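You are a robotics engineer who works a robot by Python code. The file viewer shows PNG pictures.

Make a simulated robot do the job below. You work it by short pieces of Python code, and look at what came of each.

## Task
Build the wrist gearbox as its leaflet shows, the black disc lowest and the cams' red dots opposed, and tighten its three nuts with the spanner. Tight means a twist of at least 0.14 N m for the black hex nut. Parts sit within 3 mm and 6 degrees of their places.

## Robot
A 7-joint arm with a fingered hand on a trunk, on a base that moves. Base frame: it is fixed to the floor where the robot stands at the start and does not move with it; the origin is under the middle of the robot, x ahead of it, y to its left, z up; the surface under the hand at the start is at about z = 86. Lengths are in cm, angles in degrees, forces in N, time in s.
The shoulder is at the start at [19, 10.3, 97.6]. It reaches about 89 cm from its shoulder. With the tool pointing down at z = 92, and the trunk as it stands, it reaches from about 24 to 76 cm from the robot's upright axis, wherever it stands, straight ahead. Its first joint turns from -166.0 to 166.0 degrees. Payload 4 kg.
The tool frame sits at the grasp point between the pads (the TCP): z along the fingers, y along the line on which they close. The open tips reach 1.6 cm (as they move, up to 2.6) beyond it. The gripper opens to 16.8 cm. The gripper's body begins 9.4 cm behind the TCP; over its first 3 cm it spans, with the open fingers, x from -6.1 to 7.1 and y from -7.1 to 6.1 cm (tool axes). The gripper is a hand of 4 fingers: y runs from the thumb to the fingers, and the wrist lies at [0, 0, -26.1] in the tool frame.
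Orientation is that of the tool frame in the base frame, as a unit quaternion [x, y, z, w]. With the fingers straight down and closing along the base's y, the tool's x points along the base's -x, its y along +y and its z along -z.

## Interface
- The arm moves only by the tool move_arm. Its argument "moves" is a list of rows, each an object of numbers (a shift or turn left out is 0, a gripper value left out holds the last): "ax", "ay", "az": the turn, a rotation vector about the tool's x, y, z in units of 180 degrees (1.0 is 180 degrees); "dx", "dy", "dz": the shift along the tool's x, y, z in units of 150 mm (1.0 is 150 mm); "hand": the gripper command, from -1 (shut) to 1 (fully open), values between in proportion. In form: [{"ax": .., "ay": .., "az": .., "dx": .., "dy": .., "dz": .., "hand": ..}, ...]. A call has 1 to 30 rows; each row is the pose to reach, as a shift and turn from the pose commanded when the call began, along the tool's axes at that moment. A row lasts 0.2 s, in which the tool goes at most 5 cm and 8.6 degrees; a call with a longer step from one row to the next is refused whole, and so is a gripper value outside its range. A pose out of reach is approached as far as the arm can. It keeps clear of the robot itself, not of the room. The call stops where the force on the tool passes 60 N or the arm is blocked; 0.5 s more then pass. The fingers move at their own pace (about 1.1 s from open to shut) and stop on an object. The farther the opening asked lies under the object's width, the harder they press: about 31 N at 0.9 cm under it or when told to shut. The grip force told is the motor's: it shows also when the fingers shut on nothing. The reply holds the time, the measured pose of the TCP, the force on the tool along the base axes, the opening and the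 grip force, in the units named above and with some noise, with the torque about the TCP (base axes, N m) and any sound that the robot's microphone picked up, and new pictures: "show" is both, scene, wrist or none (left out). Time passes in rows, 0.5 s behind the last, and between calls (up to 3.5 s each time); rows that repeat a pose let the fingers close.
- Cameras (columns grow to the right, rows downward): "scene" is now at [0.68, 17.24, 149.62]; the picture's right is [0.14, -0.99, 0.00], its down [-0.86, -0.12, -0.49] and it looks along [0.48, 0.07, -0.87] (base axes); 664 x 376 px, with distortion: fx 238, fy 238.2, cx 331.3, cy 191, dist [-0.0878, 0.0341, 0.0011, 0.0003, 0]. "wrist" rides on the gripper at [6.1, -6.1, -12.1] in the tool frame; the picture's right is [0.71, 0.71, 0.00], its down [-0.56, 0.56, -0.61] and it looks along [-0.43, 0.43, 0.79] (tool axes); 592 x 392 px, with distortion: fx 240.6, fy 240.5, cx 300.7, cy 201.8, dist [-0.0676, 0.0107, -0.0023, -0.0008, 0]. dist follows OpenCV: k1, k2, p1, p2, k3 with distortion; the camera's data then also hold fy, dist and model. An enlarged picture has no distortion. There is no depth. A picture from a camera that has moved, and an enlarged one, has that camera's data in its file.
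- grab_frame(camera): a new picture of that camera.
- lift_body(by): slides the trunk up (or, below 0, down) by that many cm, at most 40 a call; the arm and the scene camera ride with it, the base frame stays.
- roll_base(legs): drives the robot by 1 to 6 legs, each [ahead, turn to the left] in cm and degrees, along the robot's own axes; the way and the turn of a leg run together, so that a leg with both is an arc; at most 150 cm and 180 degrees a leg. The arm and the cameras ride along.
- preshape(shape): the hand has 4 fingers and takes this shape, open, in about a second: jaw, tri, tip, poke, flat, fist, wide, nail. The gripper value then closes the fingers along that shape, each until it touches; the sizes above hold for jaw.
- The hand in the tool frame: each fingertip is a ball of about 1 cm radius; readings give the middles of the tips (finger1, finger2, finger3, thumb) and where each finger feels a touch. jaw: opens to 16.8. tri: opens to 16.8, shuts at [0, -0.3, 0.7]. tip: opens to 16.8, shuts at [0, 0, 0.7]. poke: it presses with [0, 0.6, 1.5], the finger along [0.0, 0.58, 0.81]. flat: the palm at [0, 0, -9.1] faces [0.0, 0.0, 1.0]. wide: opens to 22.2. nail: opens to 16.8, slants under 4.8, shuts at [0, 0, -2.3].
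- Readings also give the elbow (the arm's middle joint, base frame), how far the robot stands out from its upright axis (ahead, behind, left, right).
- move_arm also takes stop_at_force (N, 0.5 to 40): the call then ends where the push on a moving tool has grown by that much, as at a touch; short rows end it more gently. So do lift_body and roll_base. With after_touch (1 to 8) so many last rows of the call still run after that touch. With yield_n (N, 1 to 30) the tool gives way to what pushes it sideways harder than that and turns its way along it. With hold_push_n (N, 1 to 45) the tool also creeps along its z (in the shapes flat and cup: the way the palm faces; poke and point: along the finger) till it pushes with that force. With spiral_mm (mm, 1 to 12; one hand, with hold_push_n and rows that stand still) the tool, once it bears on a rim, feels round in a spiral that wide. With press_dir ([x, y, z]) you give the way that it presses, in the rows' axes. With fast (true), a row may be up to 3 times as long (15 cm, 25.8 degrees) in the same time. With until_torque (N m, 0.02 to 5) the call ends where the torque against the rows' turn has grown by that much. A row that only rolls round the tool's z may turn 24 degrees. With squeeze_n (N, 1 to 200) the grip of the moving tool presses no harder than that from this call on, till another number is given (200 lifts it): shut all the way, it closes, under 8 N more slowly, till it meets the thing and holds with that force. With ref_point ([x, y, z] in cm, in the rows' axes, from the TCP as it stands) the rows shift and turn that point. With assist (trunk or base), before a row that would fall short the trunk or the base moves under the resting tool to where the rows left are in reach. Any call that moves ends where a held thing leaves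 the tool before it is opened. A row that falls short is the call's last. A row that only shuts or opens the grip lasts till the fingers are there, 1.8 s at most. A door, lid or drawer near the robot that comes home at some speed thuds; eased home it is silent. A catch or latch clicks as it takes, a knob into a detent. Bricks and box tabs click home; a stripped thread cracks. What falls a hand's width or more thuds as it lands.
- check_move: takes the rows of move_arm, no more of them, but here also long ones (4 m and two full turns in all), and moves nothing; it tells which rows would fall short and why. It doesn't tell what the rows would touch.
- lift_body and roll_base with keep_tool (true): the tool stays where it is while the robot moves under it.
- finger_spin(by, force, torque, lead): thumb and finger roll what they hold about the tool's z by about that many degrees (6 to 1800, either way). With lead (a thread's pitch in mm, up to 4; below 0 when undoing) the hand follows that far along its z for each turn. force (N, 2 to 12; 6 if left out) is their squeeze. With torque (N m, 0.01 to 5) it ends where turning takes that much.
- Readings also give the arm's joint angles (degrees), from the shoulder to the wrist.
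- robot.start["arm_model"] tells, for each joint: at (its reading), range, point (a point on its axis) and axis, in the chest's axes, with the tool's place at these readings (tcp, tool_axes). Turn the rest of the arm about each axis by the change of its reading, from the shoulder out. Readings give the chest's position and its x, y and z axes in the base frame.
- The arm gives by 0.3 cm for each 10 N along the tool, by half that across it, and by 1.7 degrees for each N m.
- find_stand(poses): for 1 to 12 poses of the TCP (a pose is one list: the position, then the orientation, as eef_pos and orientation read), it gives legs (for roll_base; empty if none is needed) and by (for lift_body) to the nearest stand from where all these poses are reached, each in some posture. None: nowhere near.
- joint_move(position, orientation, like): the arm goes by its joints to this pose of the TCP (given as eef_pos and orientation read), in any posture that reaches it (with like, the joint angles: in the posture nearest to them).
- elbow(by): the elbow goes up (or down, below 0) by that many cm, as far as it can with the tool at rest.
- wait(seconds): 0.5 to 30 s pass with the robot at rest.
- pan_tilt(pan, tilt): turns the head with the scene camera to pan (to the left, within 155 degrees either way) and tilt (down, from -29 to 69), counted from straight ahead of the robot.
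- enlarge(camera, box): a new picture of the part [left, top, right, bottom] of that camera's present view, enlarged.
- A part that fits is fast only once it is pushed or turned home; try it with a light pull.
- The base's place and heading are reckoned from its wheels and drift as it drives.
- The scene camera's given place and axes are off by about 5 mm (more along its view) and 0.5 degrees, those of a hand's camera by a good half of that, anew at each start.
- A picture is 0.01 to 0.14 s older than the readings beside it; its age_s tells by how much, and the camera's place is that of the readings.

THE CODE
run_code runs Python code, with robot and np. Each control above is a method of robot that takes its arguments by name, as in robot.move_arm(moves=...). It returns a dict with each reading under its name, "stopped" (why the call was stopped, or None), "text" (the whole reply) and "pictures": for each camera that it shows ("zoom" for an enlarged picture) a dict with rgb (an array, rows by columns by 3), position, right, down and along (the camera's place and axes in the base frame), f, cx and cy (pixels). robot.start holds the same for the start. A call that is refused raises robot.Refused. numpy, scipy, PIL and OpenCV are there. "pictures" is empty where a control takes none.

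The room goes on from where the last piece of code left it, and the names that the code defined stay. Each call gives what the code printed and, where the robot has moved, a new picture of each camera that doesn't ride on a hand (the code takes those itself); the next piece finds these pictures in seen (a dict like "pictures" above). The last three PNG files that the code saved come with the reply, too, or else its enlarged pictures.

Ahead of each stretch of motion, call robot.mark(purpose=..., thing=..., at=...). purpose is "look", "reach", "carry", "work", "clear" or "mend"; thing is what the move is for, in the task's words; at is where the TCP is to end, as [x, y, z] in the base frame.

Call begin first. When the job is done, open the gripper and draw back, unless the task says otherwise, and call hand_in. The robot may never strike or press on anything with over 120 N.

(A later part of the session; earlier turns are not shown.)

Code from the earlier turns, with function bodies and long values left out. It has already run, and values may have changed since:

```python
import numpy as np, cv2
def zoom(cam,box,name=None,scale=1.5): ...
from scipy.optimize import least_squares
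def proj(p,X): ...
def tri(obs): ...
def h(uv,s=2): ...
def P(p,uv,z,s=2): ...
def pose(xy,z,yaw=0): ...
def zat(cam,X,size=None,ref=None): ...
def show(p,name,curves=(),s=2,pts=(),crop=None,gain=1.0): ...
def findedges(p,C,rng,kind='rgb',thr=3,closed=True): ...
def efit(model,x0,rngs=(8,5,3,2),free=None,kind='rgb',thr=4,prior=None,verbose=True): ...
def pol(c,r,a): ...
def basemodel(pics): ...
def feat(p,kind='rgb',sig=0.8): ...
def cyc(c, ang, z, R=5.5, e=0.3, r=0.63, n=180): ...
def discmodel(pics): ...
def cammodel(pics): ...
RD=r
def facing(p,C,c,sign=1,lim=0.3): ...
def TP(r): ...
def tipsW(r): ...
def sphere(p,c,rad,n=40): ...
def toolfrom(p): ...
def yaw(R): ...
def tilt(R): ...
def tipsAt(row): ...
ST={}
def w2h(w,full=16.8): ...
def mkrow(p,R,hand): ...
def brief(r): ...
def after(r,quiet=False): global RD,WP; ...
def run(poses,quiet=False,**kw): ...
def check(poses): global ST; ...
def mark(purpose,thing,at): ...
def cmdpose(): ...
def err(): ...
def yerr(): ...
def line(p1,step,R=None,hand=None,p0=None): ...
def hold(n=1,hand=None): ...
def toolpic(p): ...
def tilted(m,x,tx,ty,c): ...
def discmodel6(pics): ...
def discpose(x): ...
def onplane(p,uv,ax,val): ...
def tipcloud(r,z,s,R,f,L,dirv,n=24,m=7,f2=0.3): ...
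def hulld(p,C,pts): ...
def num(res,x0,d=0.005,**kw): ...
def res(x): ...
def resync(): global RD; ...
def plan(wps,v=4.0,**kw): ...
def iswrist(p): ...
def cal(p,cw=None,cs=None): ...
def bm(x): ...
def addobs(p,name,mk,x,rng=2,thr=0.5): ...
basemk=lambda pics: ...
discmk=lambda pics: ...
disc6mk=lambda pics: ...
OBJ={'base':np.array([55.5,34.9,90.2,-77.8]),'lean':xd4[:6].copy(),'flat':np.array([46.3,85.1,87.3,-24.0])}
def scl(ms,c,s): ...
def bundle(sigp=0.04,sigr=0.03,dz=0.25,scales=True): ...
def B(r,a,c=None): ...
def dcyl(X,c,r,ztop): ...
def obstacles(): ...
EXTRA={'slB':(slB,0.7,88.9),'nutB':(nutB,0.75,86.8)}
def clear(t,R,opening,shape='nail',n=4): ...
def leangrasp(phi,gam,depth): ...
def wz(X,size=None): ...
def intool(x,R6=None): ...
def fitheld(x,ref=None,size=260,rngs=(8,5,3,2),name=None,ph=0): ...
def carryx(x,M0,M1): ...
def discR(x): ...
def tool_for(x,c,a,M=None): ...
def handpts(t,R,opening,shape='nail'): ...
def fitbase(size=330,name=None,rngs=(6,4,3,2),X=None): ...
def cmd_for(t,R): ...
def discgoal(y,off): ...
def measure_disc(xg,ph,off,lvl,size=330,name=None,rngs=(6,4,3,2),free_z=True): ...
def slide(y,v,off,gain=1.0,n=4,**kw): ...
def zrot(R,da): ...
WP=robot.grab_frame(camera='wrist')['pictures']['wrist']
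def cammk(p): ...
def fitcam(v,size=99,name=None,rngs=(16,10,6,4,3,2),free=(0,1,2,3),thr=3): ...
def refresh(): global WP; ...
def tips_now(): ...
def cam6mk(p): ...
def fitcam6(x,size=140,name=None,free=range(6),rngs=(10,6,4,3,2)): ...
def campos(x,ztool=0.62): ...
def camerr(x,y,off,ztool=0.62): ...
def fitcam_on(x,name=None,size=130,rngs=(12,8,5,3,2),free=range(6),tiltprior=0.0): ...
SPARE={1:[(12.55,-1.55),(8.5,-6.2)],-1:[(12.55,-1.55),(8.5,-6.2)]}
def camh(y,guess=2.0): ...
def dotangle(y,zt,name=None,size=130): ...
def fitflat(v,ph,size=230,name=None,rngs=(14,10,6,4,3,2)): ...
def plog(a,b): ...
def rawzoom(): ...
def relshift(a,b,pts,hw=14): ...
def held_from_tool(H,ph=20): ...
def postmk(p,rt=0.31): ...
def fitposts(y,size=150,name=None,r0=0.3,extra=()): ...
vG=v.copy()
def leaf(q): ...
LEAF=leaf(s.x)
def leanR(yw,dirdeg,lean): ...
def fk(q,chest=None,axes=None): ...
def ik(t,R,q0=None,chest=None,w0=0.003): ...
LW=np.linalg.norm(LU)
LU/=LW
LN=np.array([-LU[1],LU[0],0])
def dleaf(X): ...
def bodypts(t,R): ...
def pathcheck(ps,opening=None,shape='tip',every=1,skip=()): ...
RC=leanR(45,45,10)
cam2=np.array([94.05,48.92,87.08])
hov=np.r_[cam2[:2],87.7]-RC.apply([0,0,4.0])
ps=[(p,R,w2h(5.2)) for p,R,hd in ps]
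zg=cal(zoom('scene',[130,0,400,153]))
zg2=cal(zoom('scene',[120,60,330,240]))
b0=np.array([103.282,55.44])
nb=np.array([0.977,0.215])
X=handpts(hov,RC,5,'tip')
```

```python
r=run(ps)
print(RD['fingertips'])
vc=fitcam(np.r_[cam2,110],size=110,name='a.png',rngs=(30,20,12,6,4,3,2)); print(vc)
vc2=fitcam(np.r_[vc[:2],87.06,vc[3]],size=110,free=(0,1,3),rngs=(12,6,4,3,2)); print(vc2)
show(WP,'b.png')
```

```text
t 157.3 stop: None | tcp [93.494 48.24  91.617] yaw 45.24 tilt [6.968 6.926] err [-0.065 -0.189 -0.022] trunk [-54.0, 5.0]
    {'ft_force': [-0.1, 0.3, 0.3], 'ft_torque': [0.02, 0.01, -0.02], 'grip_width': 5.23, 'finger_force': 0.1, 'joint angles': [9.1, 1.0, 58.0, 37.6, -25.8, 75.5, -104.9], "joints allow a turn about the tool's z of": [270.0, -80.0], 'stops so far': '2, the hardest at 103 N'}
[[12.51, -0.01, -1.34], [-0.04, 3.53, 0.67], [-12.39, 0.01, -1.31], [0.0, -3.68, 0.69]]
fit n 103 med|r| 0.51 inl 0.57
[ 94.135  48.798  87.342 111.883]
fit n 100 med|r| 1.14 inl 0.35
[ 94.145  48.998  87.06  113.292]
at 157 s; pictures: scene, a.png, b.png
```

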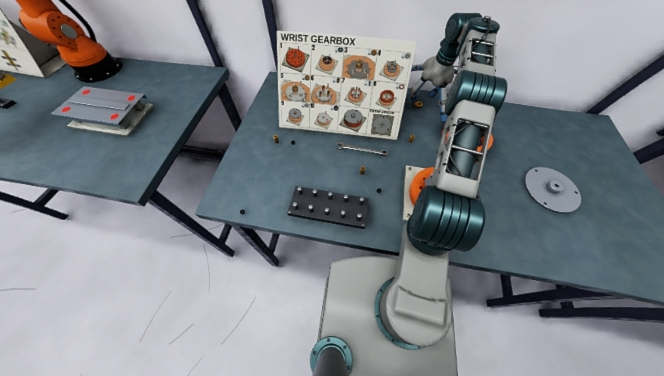

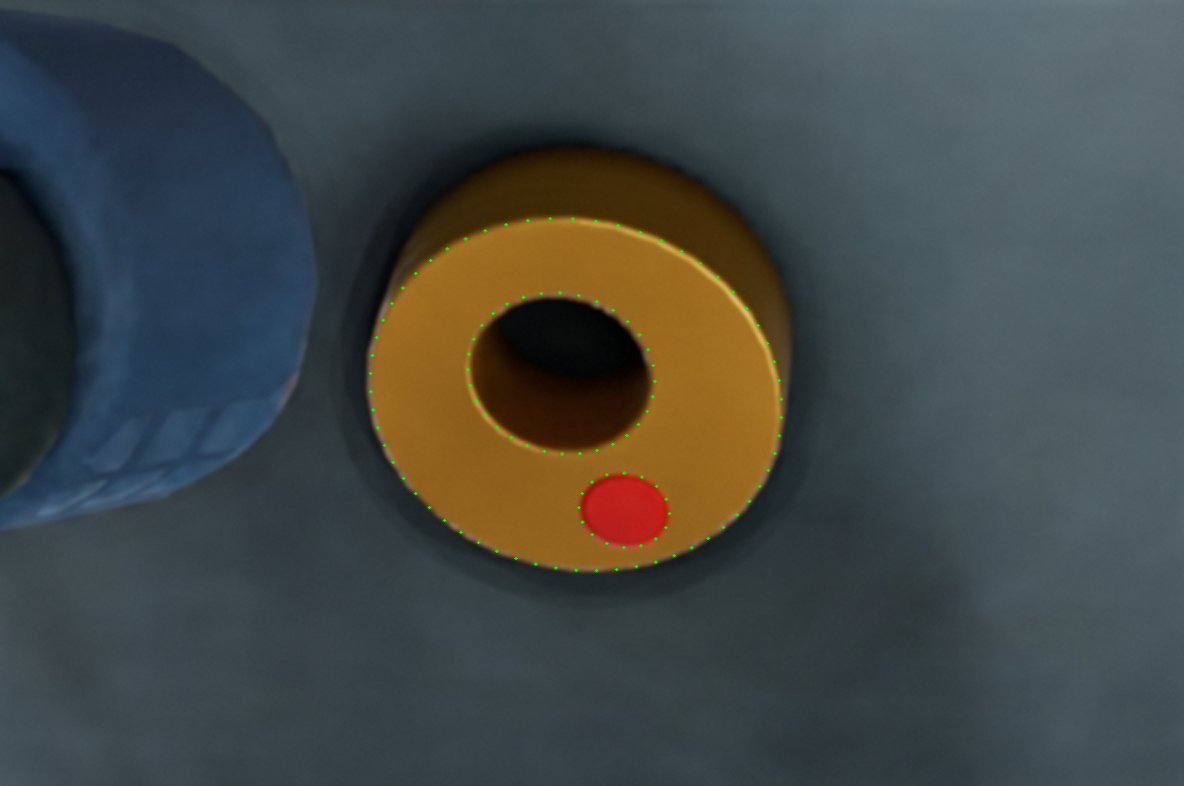

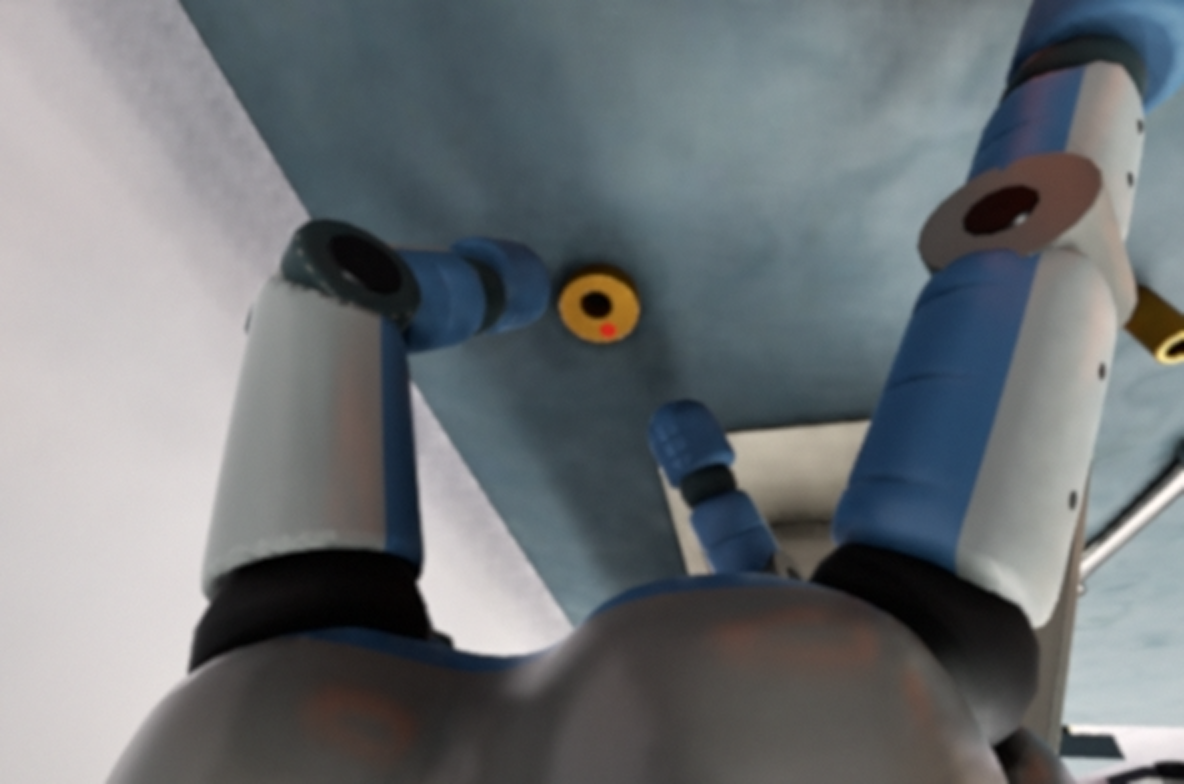

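```python
cc=np.array([94.145,48.98,87.12]); tg=cc-RC.apply([0,0.05,0.65]); print(tg)
p=tg-RC.apply([0,0,0.9])-err()*[1,1,0]*0.7
ps=plan([(p,RC,w2h(4.3))],v=1.0,acc=0.6); ps=[(a,b,w2h(4.3)) for a,b,c in ps]
r=run(ps); print(RD['fingertips'])
vc=fitcam(np.r_[cc[:2],87.3,112],size=120,name='a.png',rngs=(30,20,12,6,4,3,2)); print(vc)
c=cal(WP)['position']; X=c+(vc[:3]-c)*(87.06-c[2])/(vc[2]-c[2]); print(X, ST['M'][1].inv().apply(X-ST['M'][0]))
```

```text
[94.101 48.865 87.76 ]
t 158.5 stop: None | tcp [93.916 48.653 88.608] yaw 45.06 tilt [6.836 7.044] err [-0.119 -0.234 -0.039] trunk [-54.0, 5.0]
    {'ft_force': [-1.3, -1.0, -0.2], 'ft_torque': [-0.02, 0.01, -0.02], 'grip_width': 4.23, 'finger_force': 0.1, 'joint angles': [8.6, 0.5, 59.5, 40.6, -19.7, 71.2, -110.2], "joints allow a turn about the tool's z of": [280.0, -80.0], 'stops so far': '2, the hardest at 103 N'}
[[12.38, 0.08, -1.19], [0.05, 2.93, 0.71], [-12.39, 0.01, -1.31], [-0.02, -3.1, 0.72]]
fit n 107 med|r| 0.48 inl 0.59
[ 94.088  48.783  87.263 111.82 ]
[94.113 48.947 87.06 ] [-0.077  0.065  1.585]
at 159 s; pictures: scene, a.png
```

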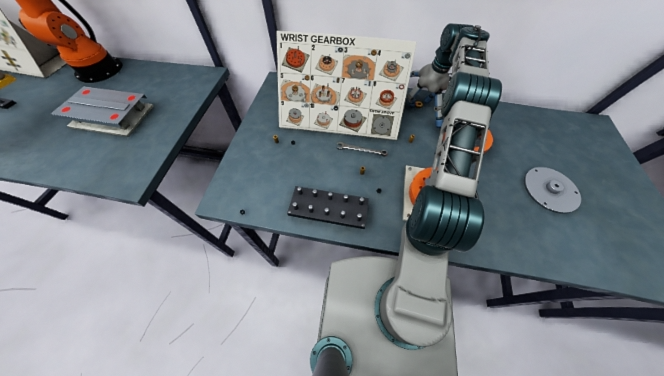

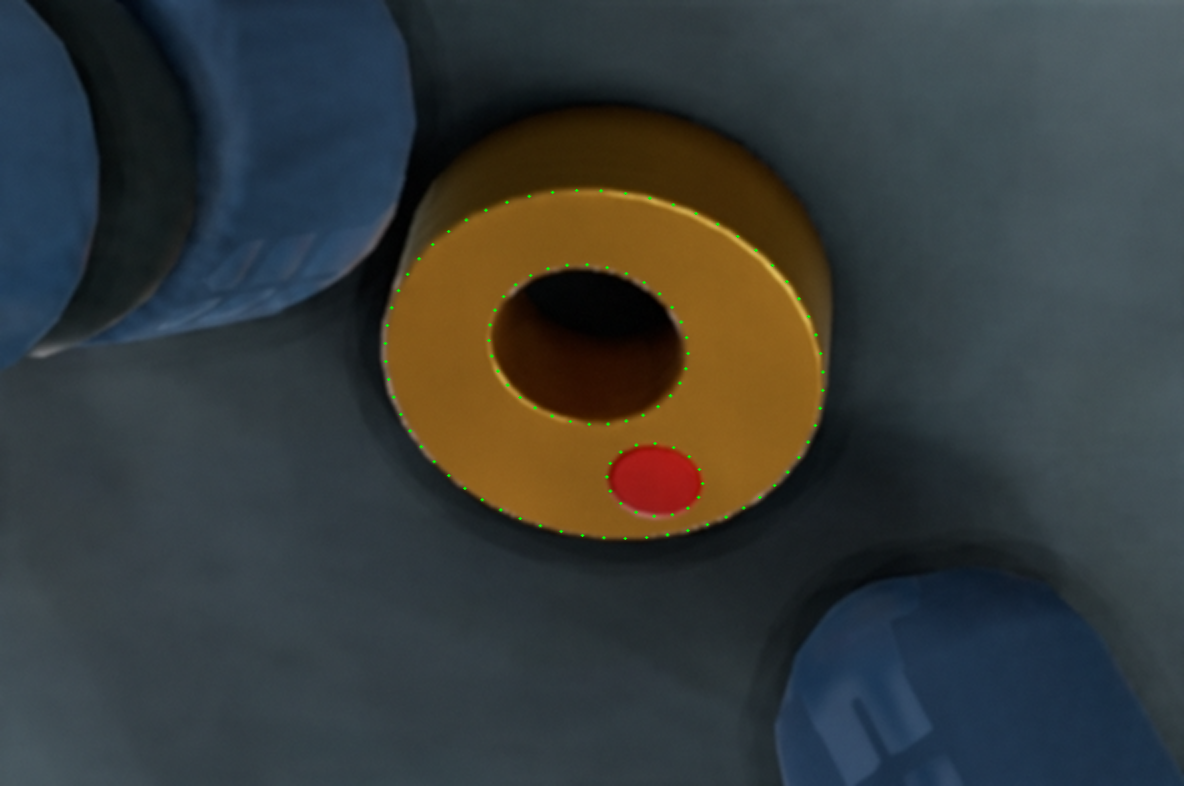

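```python
p=ST['CP']+RC.apply([-0.05,0.0,0.9]); print(p)
r=run(line(p,0.3,hand=w2h(3.7))); print(RD['fingertips'])
vc=fitcam(vc,size=120,name='a.png',rngs=(20,12,6,4,3,2)); print(vc)
c=cal(WP)['position']; X=c+(vc[:3]-c)*(87.06-c[2])/(vc[2]-c[2]); print(X, ST['M'][1].inv().apply(X-ST['M'][0]))
```

```text
[94.181 49.032 87.769]
t 159.7 stop: None | tcp [94.287 48.837 87.886] yaw 45.03 tilt [6.968 7.013] err [ 0.107 -0.195  0.117] trunk [-54.0, 5.0]
    {'ft_force': [1.0, 0.2, 0.8], 'ft_torque': [0.02, 0.04, 0.04], 'grip_width': 3.61, 'finger_force': 0.1, 'touch': [None, [0.6, 2.89, 1.76], None, None], 'joint angles': [8.5, 0.5, 61.0, 39.4, -19.3, 70.9, -110.4], "joints allow a turn about the tool's z of": [280.0, -80.0], 'stops so far': '2, the hardest at 103 N'}
[[12.4, -0.05, -1.3], [0.01, 2.77, 0.75], [-12.39, 0.01, -1.31], [-0.03, -2.77, 0.55]]
fit n 106 med|r| 0.55 inl 0.56
[ 94.267  48.778  87.257 111.257]
[94.289 48.944 87.06 ] [0.067 0.074 0.827]
at 160 s; pictures: scene, a.png
```

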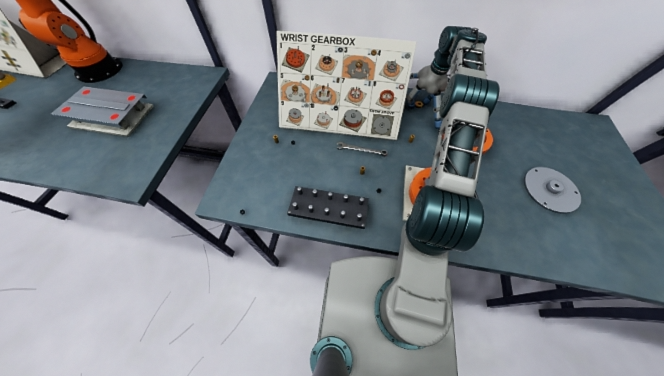

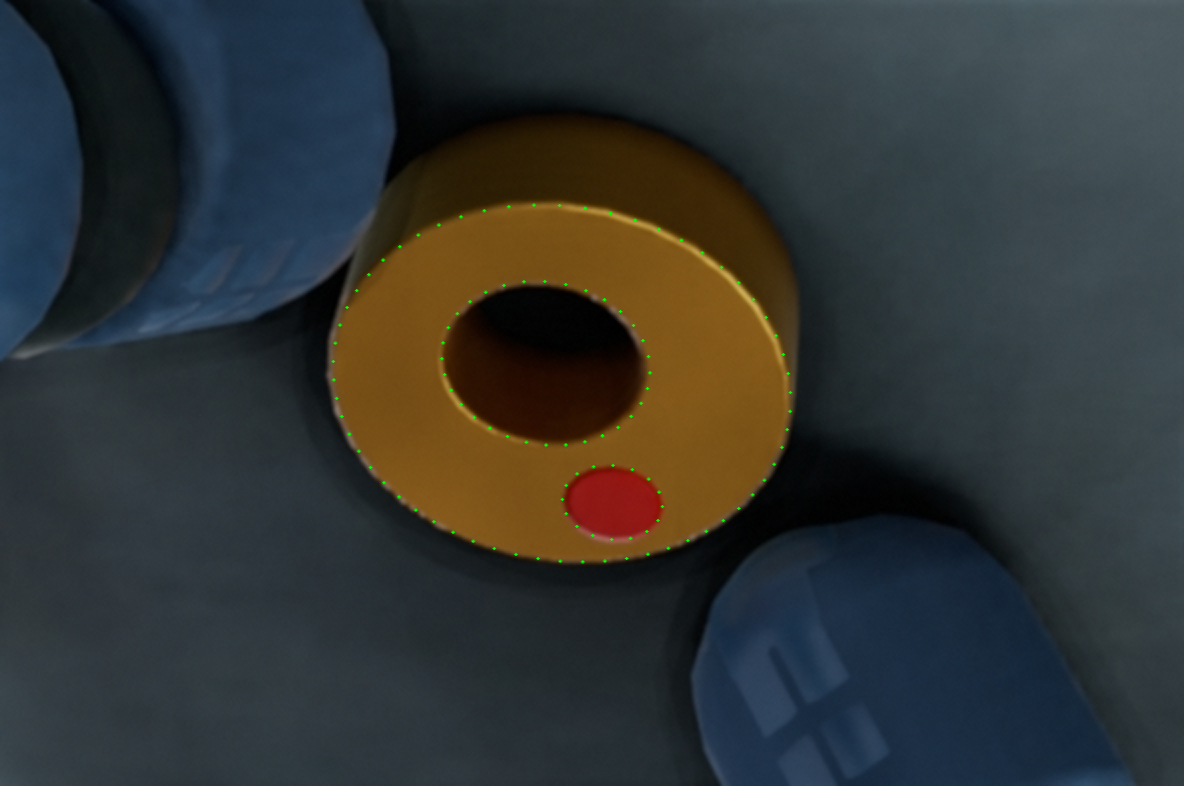

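```python
p=ST['CP']+[0,0,-0.12]
r=run([(p,RC,-1.0),(p,RC,-1.0)],squeeze_n=3.5); print(RD['fingertips'])
xc=fitcam6(np.r_[vc,0,0],size=130,name='a.png'); print(xc,intool(xc))
```

```text
t 160.6 stop: None | tcp [94.102 48.922 87.684] yaw 45.14 tilt [6.768 7.095] err [-0.079 -0.109  0.035] trunk [-54.0, 5.0]
    {'ft_force': [-0.8, 1.1, 3.5], 'ft_torque': [0.0, 0.13, -0.02], 'grip_width': 2.7, 'finger_force': 3.4, 'touch': [[12.52, -0.05, -0.3], [0.33, 2.02, 1.34], None, [0.22, -1.61, 1.01]], 'joint angles': [8.5, 0.5, 60.9, 39.7, -19.6, 70.7, -110.2], "joints allow a turn about the tool's z of": [280.0, -80.0], 'stops so far': '2, the hardest at 103 N'}
[[12.24, 0.02, -1.18], [0.03, 2.28, 0.66], [-12.38, -0.01, -1.17], [-0.04, -2.26, 0.48]]
fit n 90 med|r| 0.42 inl 0.64
[ 94.013  48.819  87.216 112.657  -0.611   0.564] (array([ 0.214, -0.012,  0.438]), array([10.621, -0.242]), np.float64(112.09428115208436))
at 161 s; pictures: scene, a.png
```

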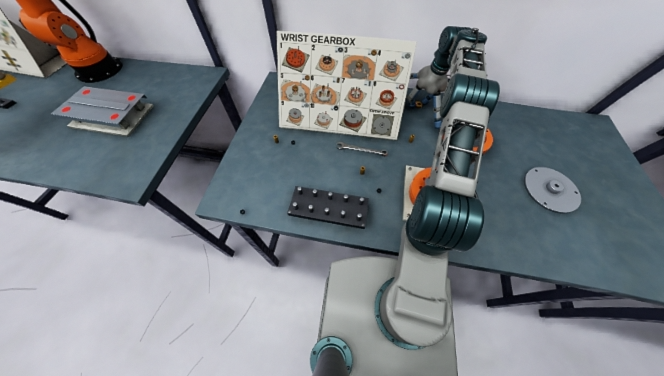

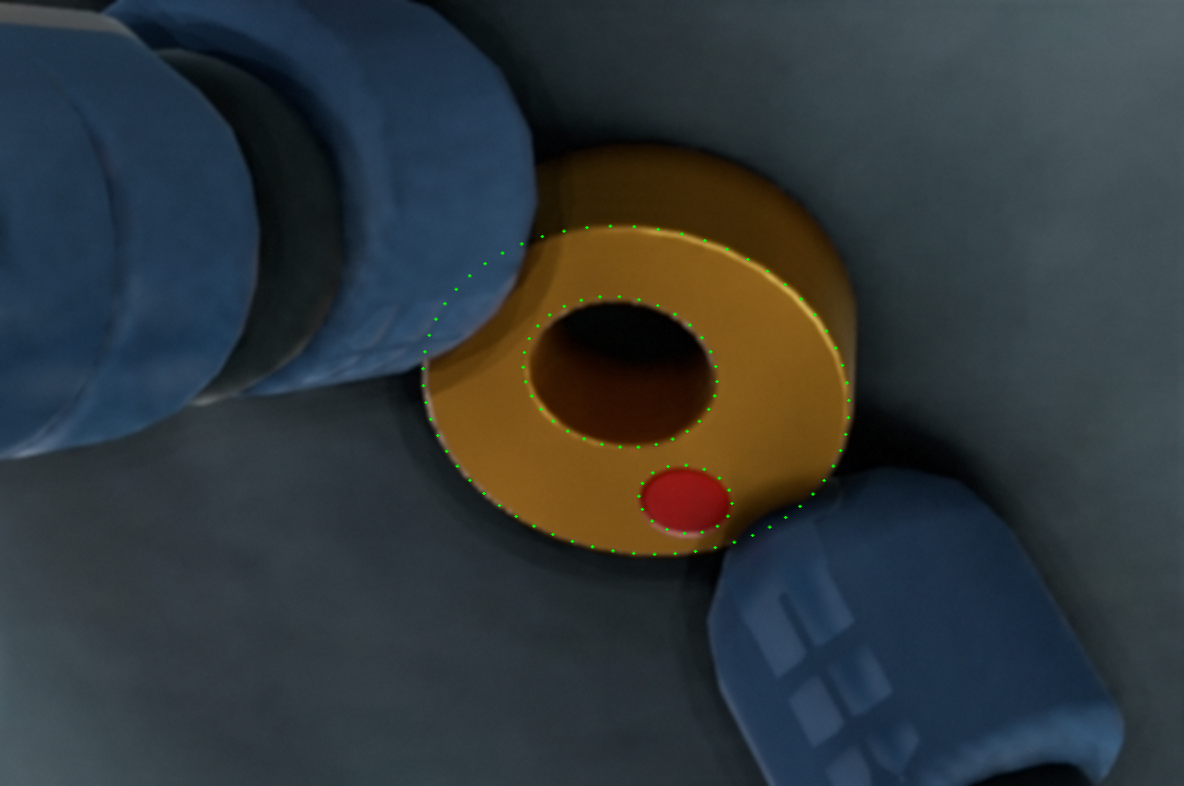

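```python
M0=ST['M']; HC=intool(xc)
mark('carry','second cam',[55.9,35.6,93.8])
p=ST['CP']+[-0.7,-0.5,2.6]
r=run(plan([(p,None,None)],v=1.0,acc=0.5)); print(RD['fingertips'])
xc=fitcam6(carryx(xc,M0,ST['M']),size=130,name='a.png'); print(xc,intool(xc))
```

```text
t 161.9 stop: None | tcp [93.548 48.243 90.223] yaw 45.03 tilt [6.924 6.944] err [ 0.067 -0.288 -0.026] trunk [-54.0, 5.0]
    {'ft_force': [0.9, 0.1, -1.6], 'ft_torque': [-0.03, -0.02, 0.0], 'grip_width': 2.71, 'finger_force': 4.0, 'touch': [None, [0.12, 1.57, 0.87], None, [0.11, -1.52, 0.73]], 'joint angles': [9.0, 0.5, 56.7, 42.5, -20.7, 72.1, -109.4], "joints allow a turn about the tool's z of": [280.0, -80.0], 'stops so far': '2, the hardest at 103 N'}
[[10.86, -0.06, -0.16], [0.03, 2.28, 0.66], [-11.02, -0.01, -0.21], [-0.04, -2.26, 0.48]]
fit n 91 med|r| 0.62 inl 0.55
[ 93.468  48.31   89.528 110.872  -0.424  -1.429] (array([0.128, 0.104, 0.683]), array([ 9.103, -1.319]), np.float64(113.71119547432033))
at 162 s; pictures: scene, a.png
```

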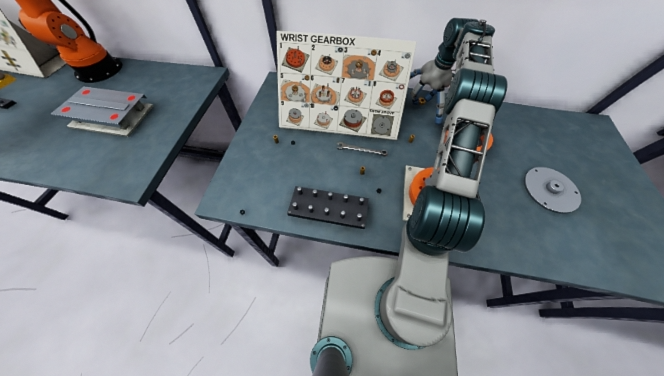

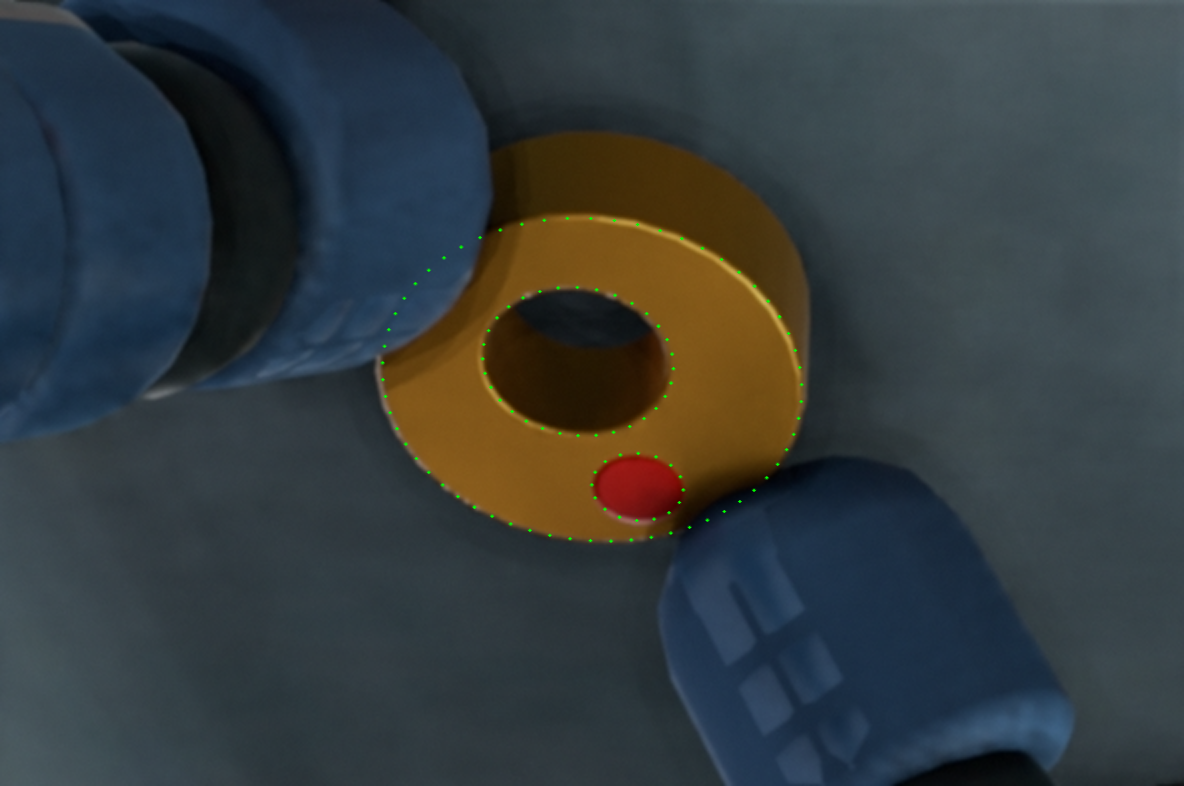

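```python
M0=ST['M']; SP0=dict(SPARE); SPQ={1:[(10.6,-0.1),(8.5,-6.2)],-1:[(10.6,-0.1),(8.5,-6.2)]}; SPARE.update(SPQ)
R2=zrot(RC,-9.6); y=OBJ['base']; ax=np.array(RD['chest axes'])
tg=np.r_[discgoal(y,-0.25),96.45]-R2.apply([0.12,0.1,0.65]); print(tg)
pre=tg+4.65*ax[0]+[0,0,0.3]
ps=plan([([86,43.5,98],None,None),([66,38.2,100.2],R2,None),(pre,R2,None,2.0)],v=3.6,blend=3,acc=1.0)
print(len(ps)); pathcheck(ps+line(tg+[0,0,0.3],1,R=R2,p0=pre),opening=2.8); check(ps)
```

```text
[55.93  35.536 97.111]
15
[('stud2', (1.17, 13)), ('stud0', (1.64, 14)), ('table', (1.74, 0)), ('shaft', (2.07, 19)), ('leaf', (2.45, 0)), ('stud1', (3.04, 19))]
15 rows: every row is in reach
at 162 s; pictures: scene
```

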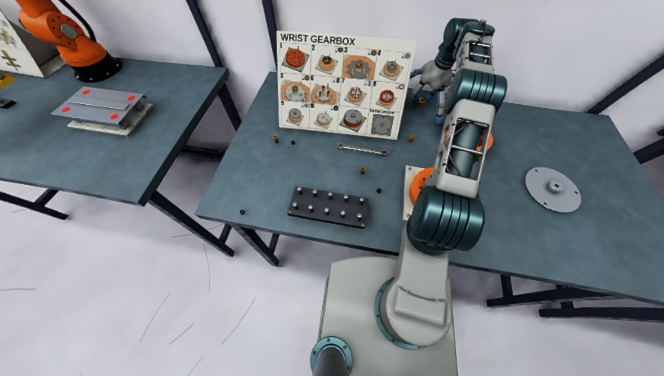

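```python
r=run(ps)
if not r['stopped']:
    r=robot.roll_base(legs=[[-4.5,0]]); after(r); resync(); print(r['robot x, y, heading'])
    xc=fitcam6(carryx(xc,M0,ST['M']),size=130,name='b.png'); print(xc,intool(xc))
    y,v=measure_disc(vG,20,-0.25,2,name='a.png',size=300,rngs=(14,10,6,4,3,2))
    print(camerr(xc,y,-0.25,0.65))
```

```text
t 165.5 stop: stopped in row 15: the held thing left the tool; the commanded pose is now the measured one | tcp [60.633 36.547 97.401] yaw 35.24 tilt [8.476 5.851] err [ 0.209 -0.183 -0.009] trunk [-53.9, 5.1]
    {'ft_force': [-0.8, 0.7, -0.6], 'ft_torque': [0.0, 0.01, -0.01], 'grip_width': 1.27, 'finger_force': 0.1, 'joint angles': [17.5, 7.0, -29.3, 140.8, -14.5, 60.3, -121.7], "joints allow a turn about the tool's z of": [310.0, -60.0], 'stops so far': '2, the hardest at 103 N', 'stopped in row 15': 'the held thing left the tool; the commanded pose is now the measured one'}
   resync cmd [60.481 36.55  97.391] yaw 35.24 tilt [8.411 5.786] meas-cmd [ 0.152 -0.003  0.01 ]
at 166 s; pictures: scene
```

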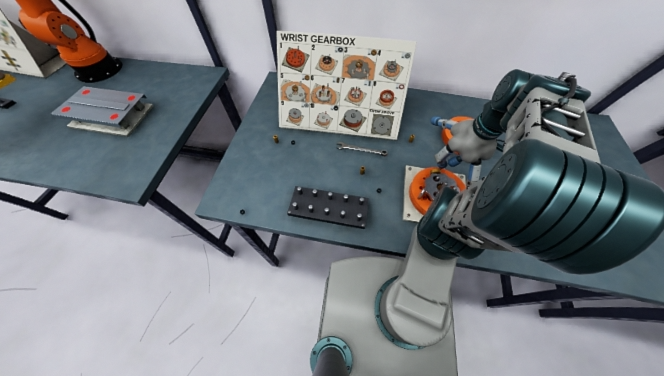

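```python
show(WP,'a.png'); z=cal(zoom('scene',[330,90,530,240])); show(z,'b.png'); print(RD['text'])
```

```text
t: 165.5
eef_pos: [60.61, 36.68, 97.48]
orientation: [-0.302, 0.949, 0.026, 0.086]
ft_force: [-0.8, 0.7, -0.6]
ft_torque: [0.0, 0.01, -0.01]
grip_width: 1.27
finger_force: 0.1
shape: tip
fingertips: [[12.3, -0.02, -1.2], [0.02, 1.58, 0.75], [-12.35, -0.04, -1.2], [0.04, -1.65, 0.72]]
joint angles: [17.5, 7.0, -29.3, 140.8, -14.5, 60.3, -121.7]
elbow: [28.68, 36.56, 130.14]
joints allow a turn about the tool's z of: [310.0, -60.0]
trunk travel left (down, up): [-53.9, 5.1]
robot x, y, heading: [16.48, 34.04, 14.7]
stands out: [56.2, 25.5, 26.7, 26.7]
chest position: [16.25, 34.31, 105.51]
chest axes: [[0.9664, 0.2569, 0.0], [-0.2569, 0.9664, 0.0], [0.0, 0.0, 1.0]]
head pan, tilt: [7.8, 60.8]
stops so far: 2, the hardest at 103 N
stopped in row 15: the held thing left the tool; the commanded pose is now the measured one
at 166 s; pictures: a.png, b.png
```

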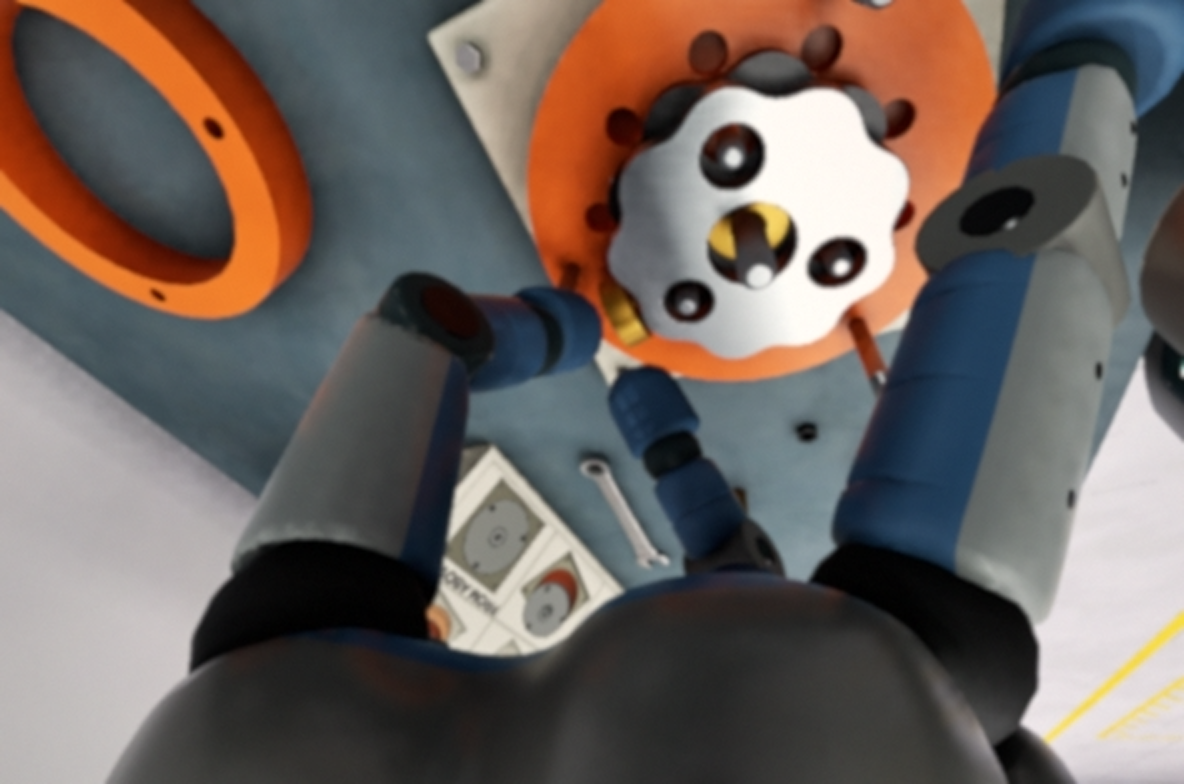

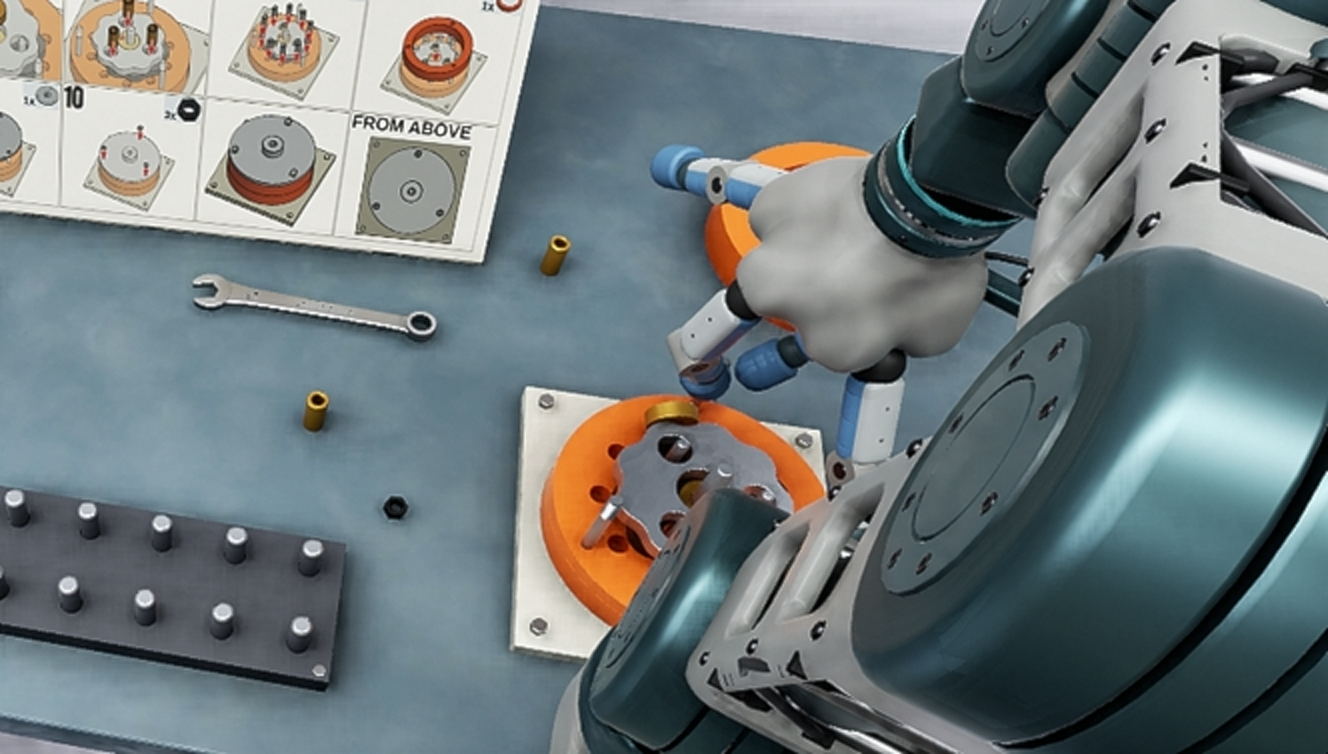

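```python
Xc=tri([(cal(WP),h([624,314])),(z,h([671,412]))]); print(Xc)
Xc=np.array(Xc[0]) if isinstance(Xc,tuple) else np.array(Xc)
zw_=wz(Xc,size=99); show(zw_,'a.png',gain=1.2)
zs_=cal(zat('scene',Xc)); show(zs_,'b.png')
y,v=measure_disc(vG,20,-0.25,2,name='c.png',size=300,rngs=(14,10,6,4,3,2))
```

```text
(array([60.843, 38.262, 91.708]), [0.10831917331420716, 0.10831917331422226])
base [ 55.872  35.336  90.065 -77.879] disc [ 55.829  35.605  91.993 -77.807] | off goal [0.01  0.024] |e| 0.026 ang 0.07 h 1.928
at 166 s; pictures: a.png, b.png, c.png
```

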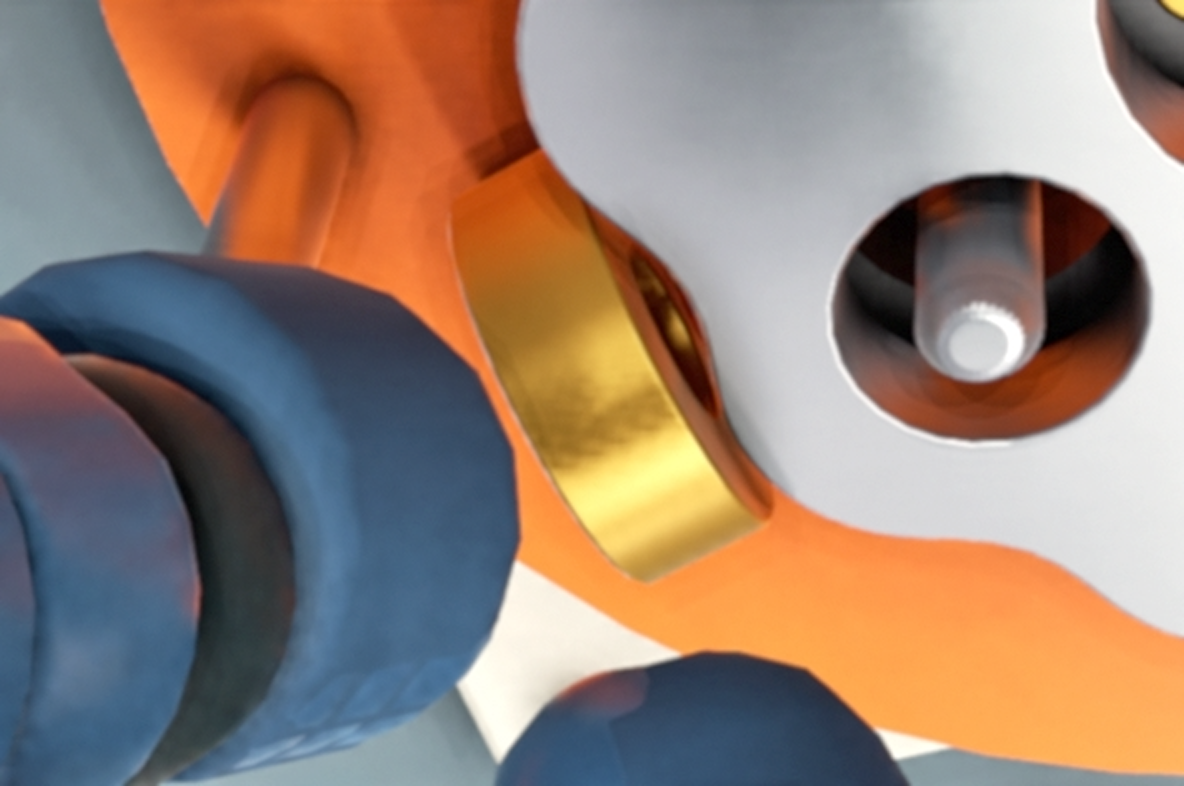

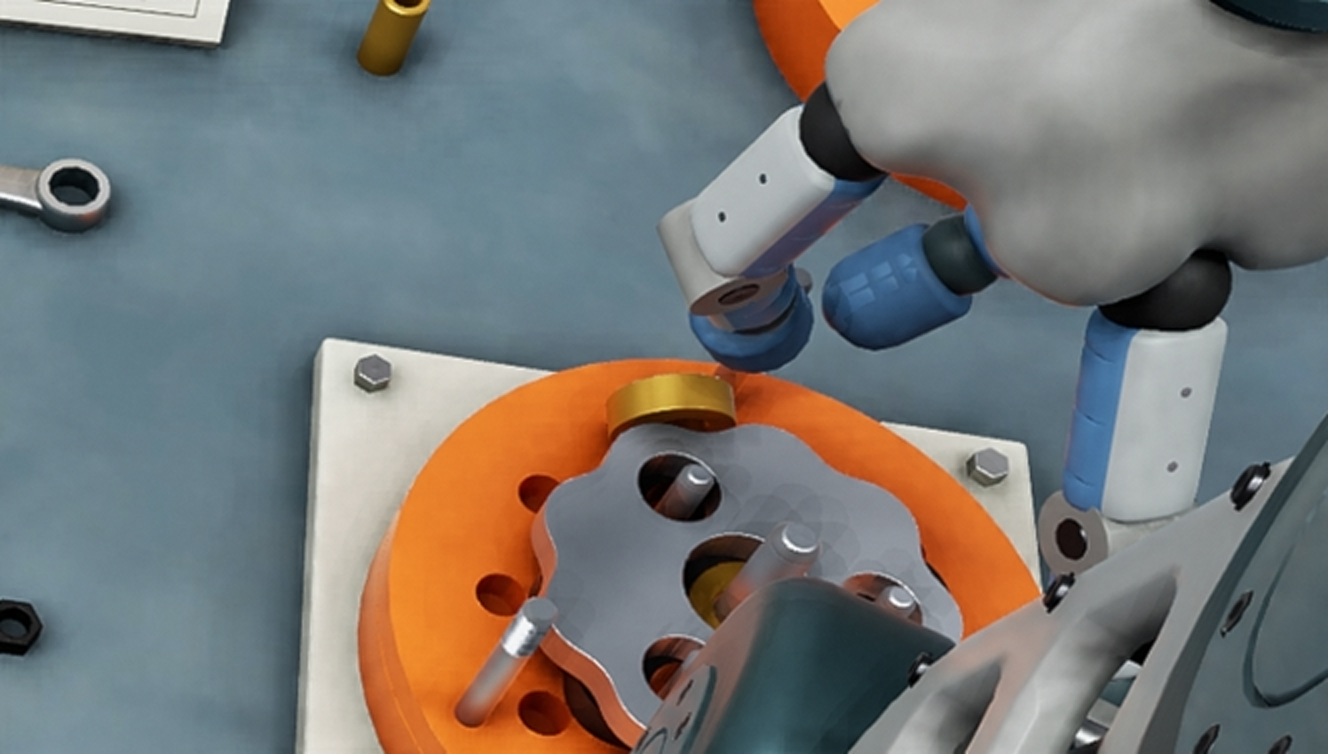

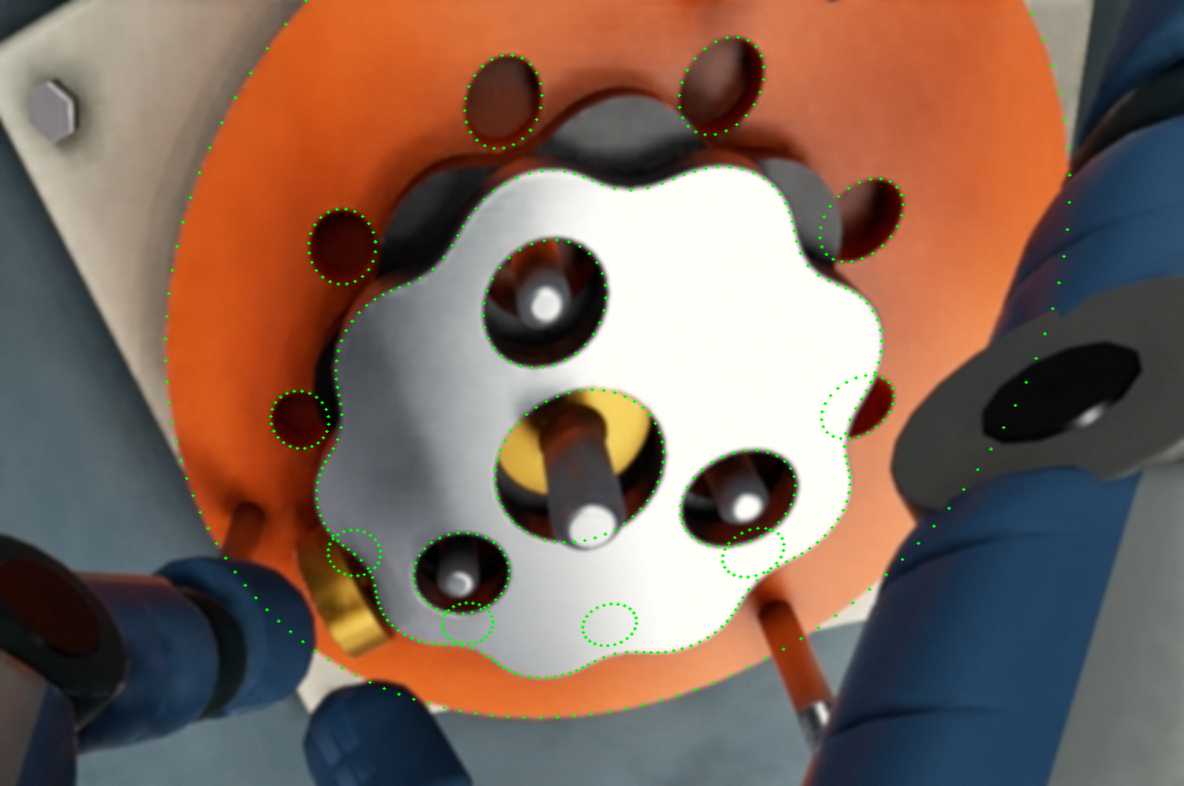

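```python
def avgzoom(cam,X,size=None,n=4):
    ps=[zat(cam,X,size,ref=cal(WP) if cam=='wrist' else None) for i in range(n)]
    p=ps[0]; p['rgb']=np.mean([q['rgb'].astype(float) for q in ps],0).round().astype(np.uint8); return cal(p)
zw_=avgzoom('wrist',Xc,60); show(zw_,'a.png',gain=1.5)
zs_=avgzoom('scene',Xc,40); show(zs_,'b.png',gain=1.7)
```

```text
at 166 s; pictures: a.png, b.png
```

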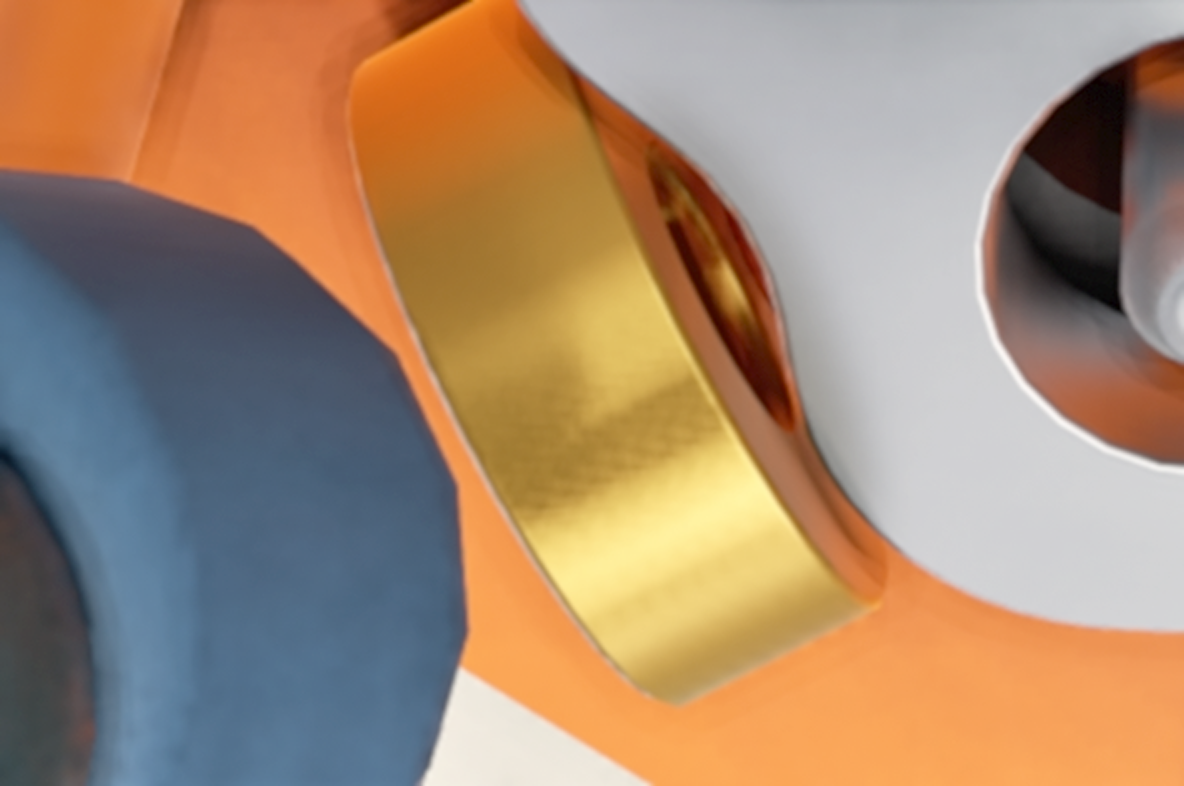

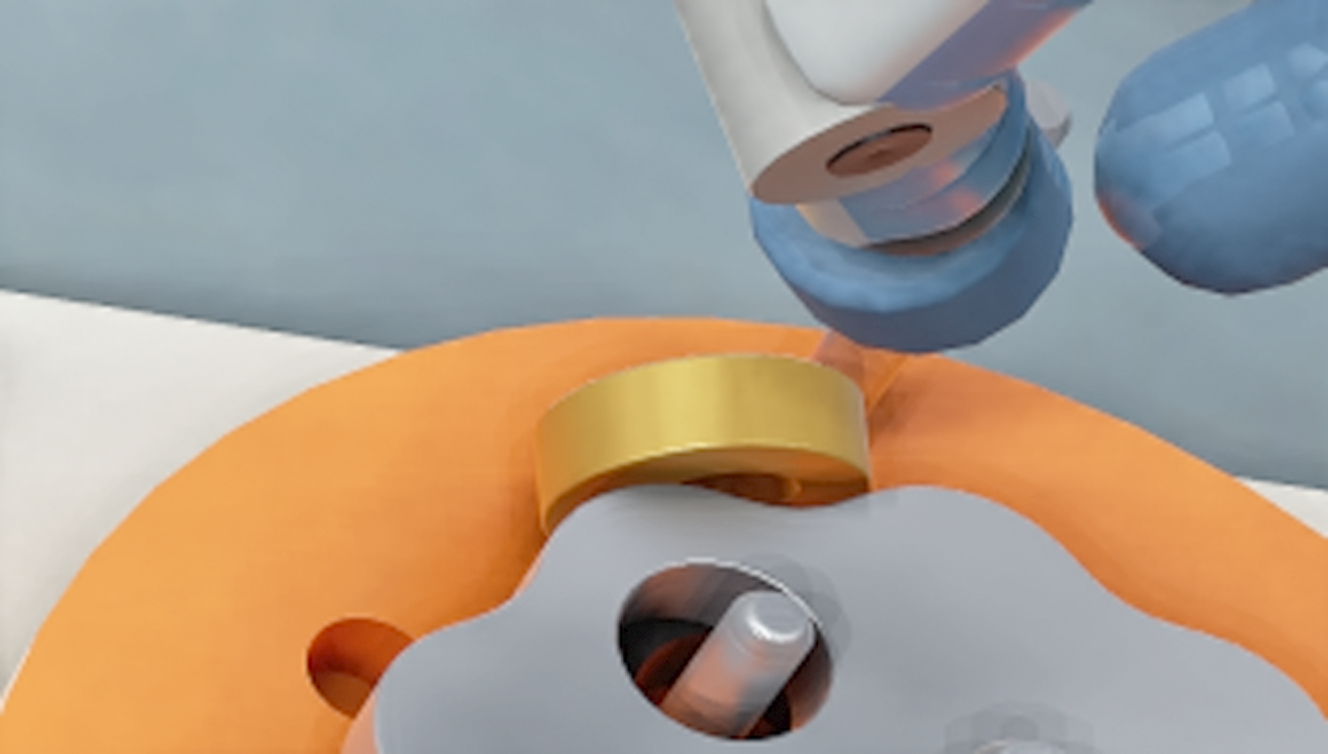

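```python
def stand_frame(s):
    az,el=np.radians(s[3]),np.radians(s[4]); n=np.array([np.cos(az)*np.cos(el),np.sin(az)*np.cos(el),np.sin(el)])  # outward face normal
    t=np.array([-np.sin(az),np.cos(az),0]); u=np.cross(n,t); return n,t,u
def stand_curves(s,N=72):
    n,t,u=stand_frame(s); a=np.linspace(0,2*np.pi,N,endpoint=False); C=np.outer(np.cos(a),t)+np.outer(np.sin(a),u); c=np.array(s[:3])
    b=c+0.25*(np.cos(np.radians(s[5]))*t+np.sin(np.radians(s[5]))*u)
    return [c+0.5*n+1.48*C,c-0.5*n+1.48*C,b-0.5*n+0.655*C]
# hand-picked edge points: (picture, curve index, pixels)
obs=[(zw_,0,[[352,80],[352,140],[375,230],[420,345],[470,455],[530,560],[600,650],[660,700]]),
     (zw_,1,[[575,80],[610,175],[655,280],[705,380],[760,475],[820,560],[865,600],[886,570]]),
     (zw_,2,[[650,150],[652,190],[690,275],[740,365],[790,430],[775,330],[720,215]]),
     (zs_,0,[[540,425],[570,396],[630,370],[700,356],[770,355],[830,368],[860,392]]),
     (zs_,1,[[543,520],[580,485],[640,460],[710,446],[780,446],[840,460],[868,485]]),
     (zs_,2,[[690,484],[730,474],[770,474],[800,486]])]
def dcurve(p,C,uv):
    Q=proj(p,C); A=Q; Bq=np.roll(Q,-1,0); out=[]
    for q in uv:
        d=Bq-A; tt=np.clip(((q-A)*d).sum(1)/((d*d).sum(1)+1e-9),0,1); out.append(np.linalg.norm(A+d*tt[:,None]-q,axis=1).min())
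    return np.array(out)
def f(s):
    r=[]
    for p,i,uv in obs:
        C=stand_curves(s,120)[i]+(s[6:9] if p is zs_ else 0); r.append(dcurve(p,C,h(uv)))
    return np.r_[np.concatenate(r),s[6:9]*8]
best=None
for psi in (0,90,180,270):
    s=least_squares(f,[60.9,38.3,91.5,25,20,psi,0,0,0],loss='soft_l1')
    if best is None or s.cost<best.cost: best=s
S2c=best.x; print(S2c,best.cost)
show(zw_,'a.png',stand_curves(S2c),gain=1.5); show(zs_,'b.png',[c+S2c[6:9] for c in stand_curves(S2c)],gain=1.7)
d=S2c[:2]-y[:2]; print('R',np.hypot(*d),'phi',np.degrees(np.arctan2(d[1],d[0]))-y[3],'lowest',min(c[:,2].min() for c in stand_curves(S2c)[:2]),'top',max(c[:,2].max() for c in stand_curves(S2c)[:2]))
```

```text
[ 60.719  38.282  91.265  20.012   8.294 114.875   0.054  -0.207   0.039] 21.890433518084304
R 5.671885732049376 phi 109.1709458075662 lowest 89.72869983937684 top 92.80199554093696
at 166 s; pictures: a.png, b.png
```

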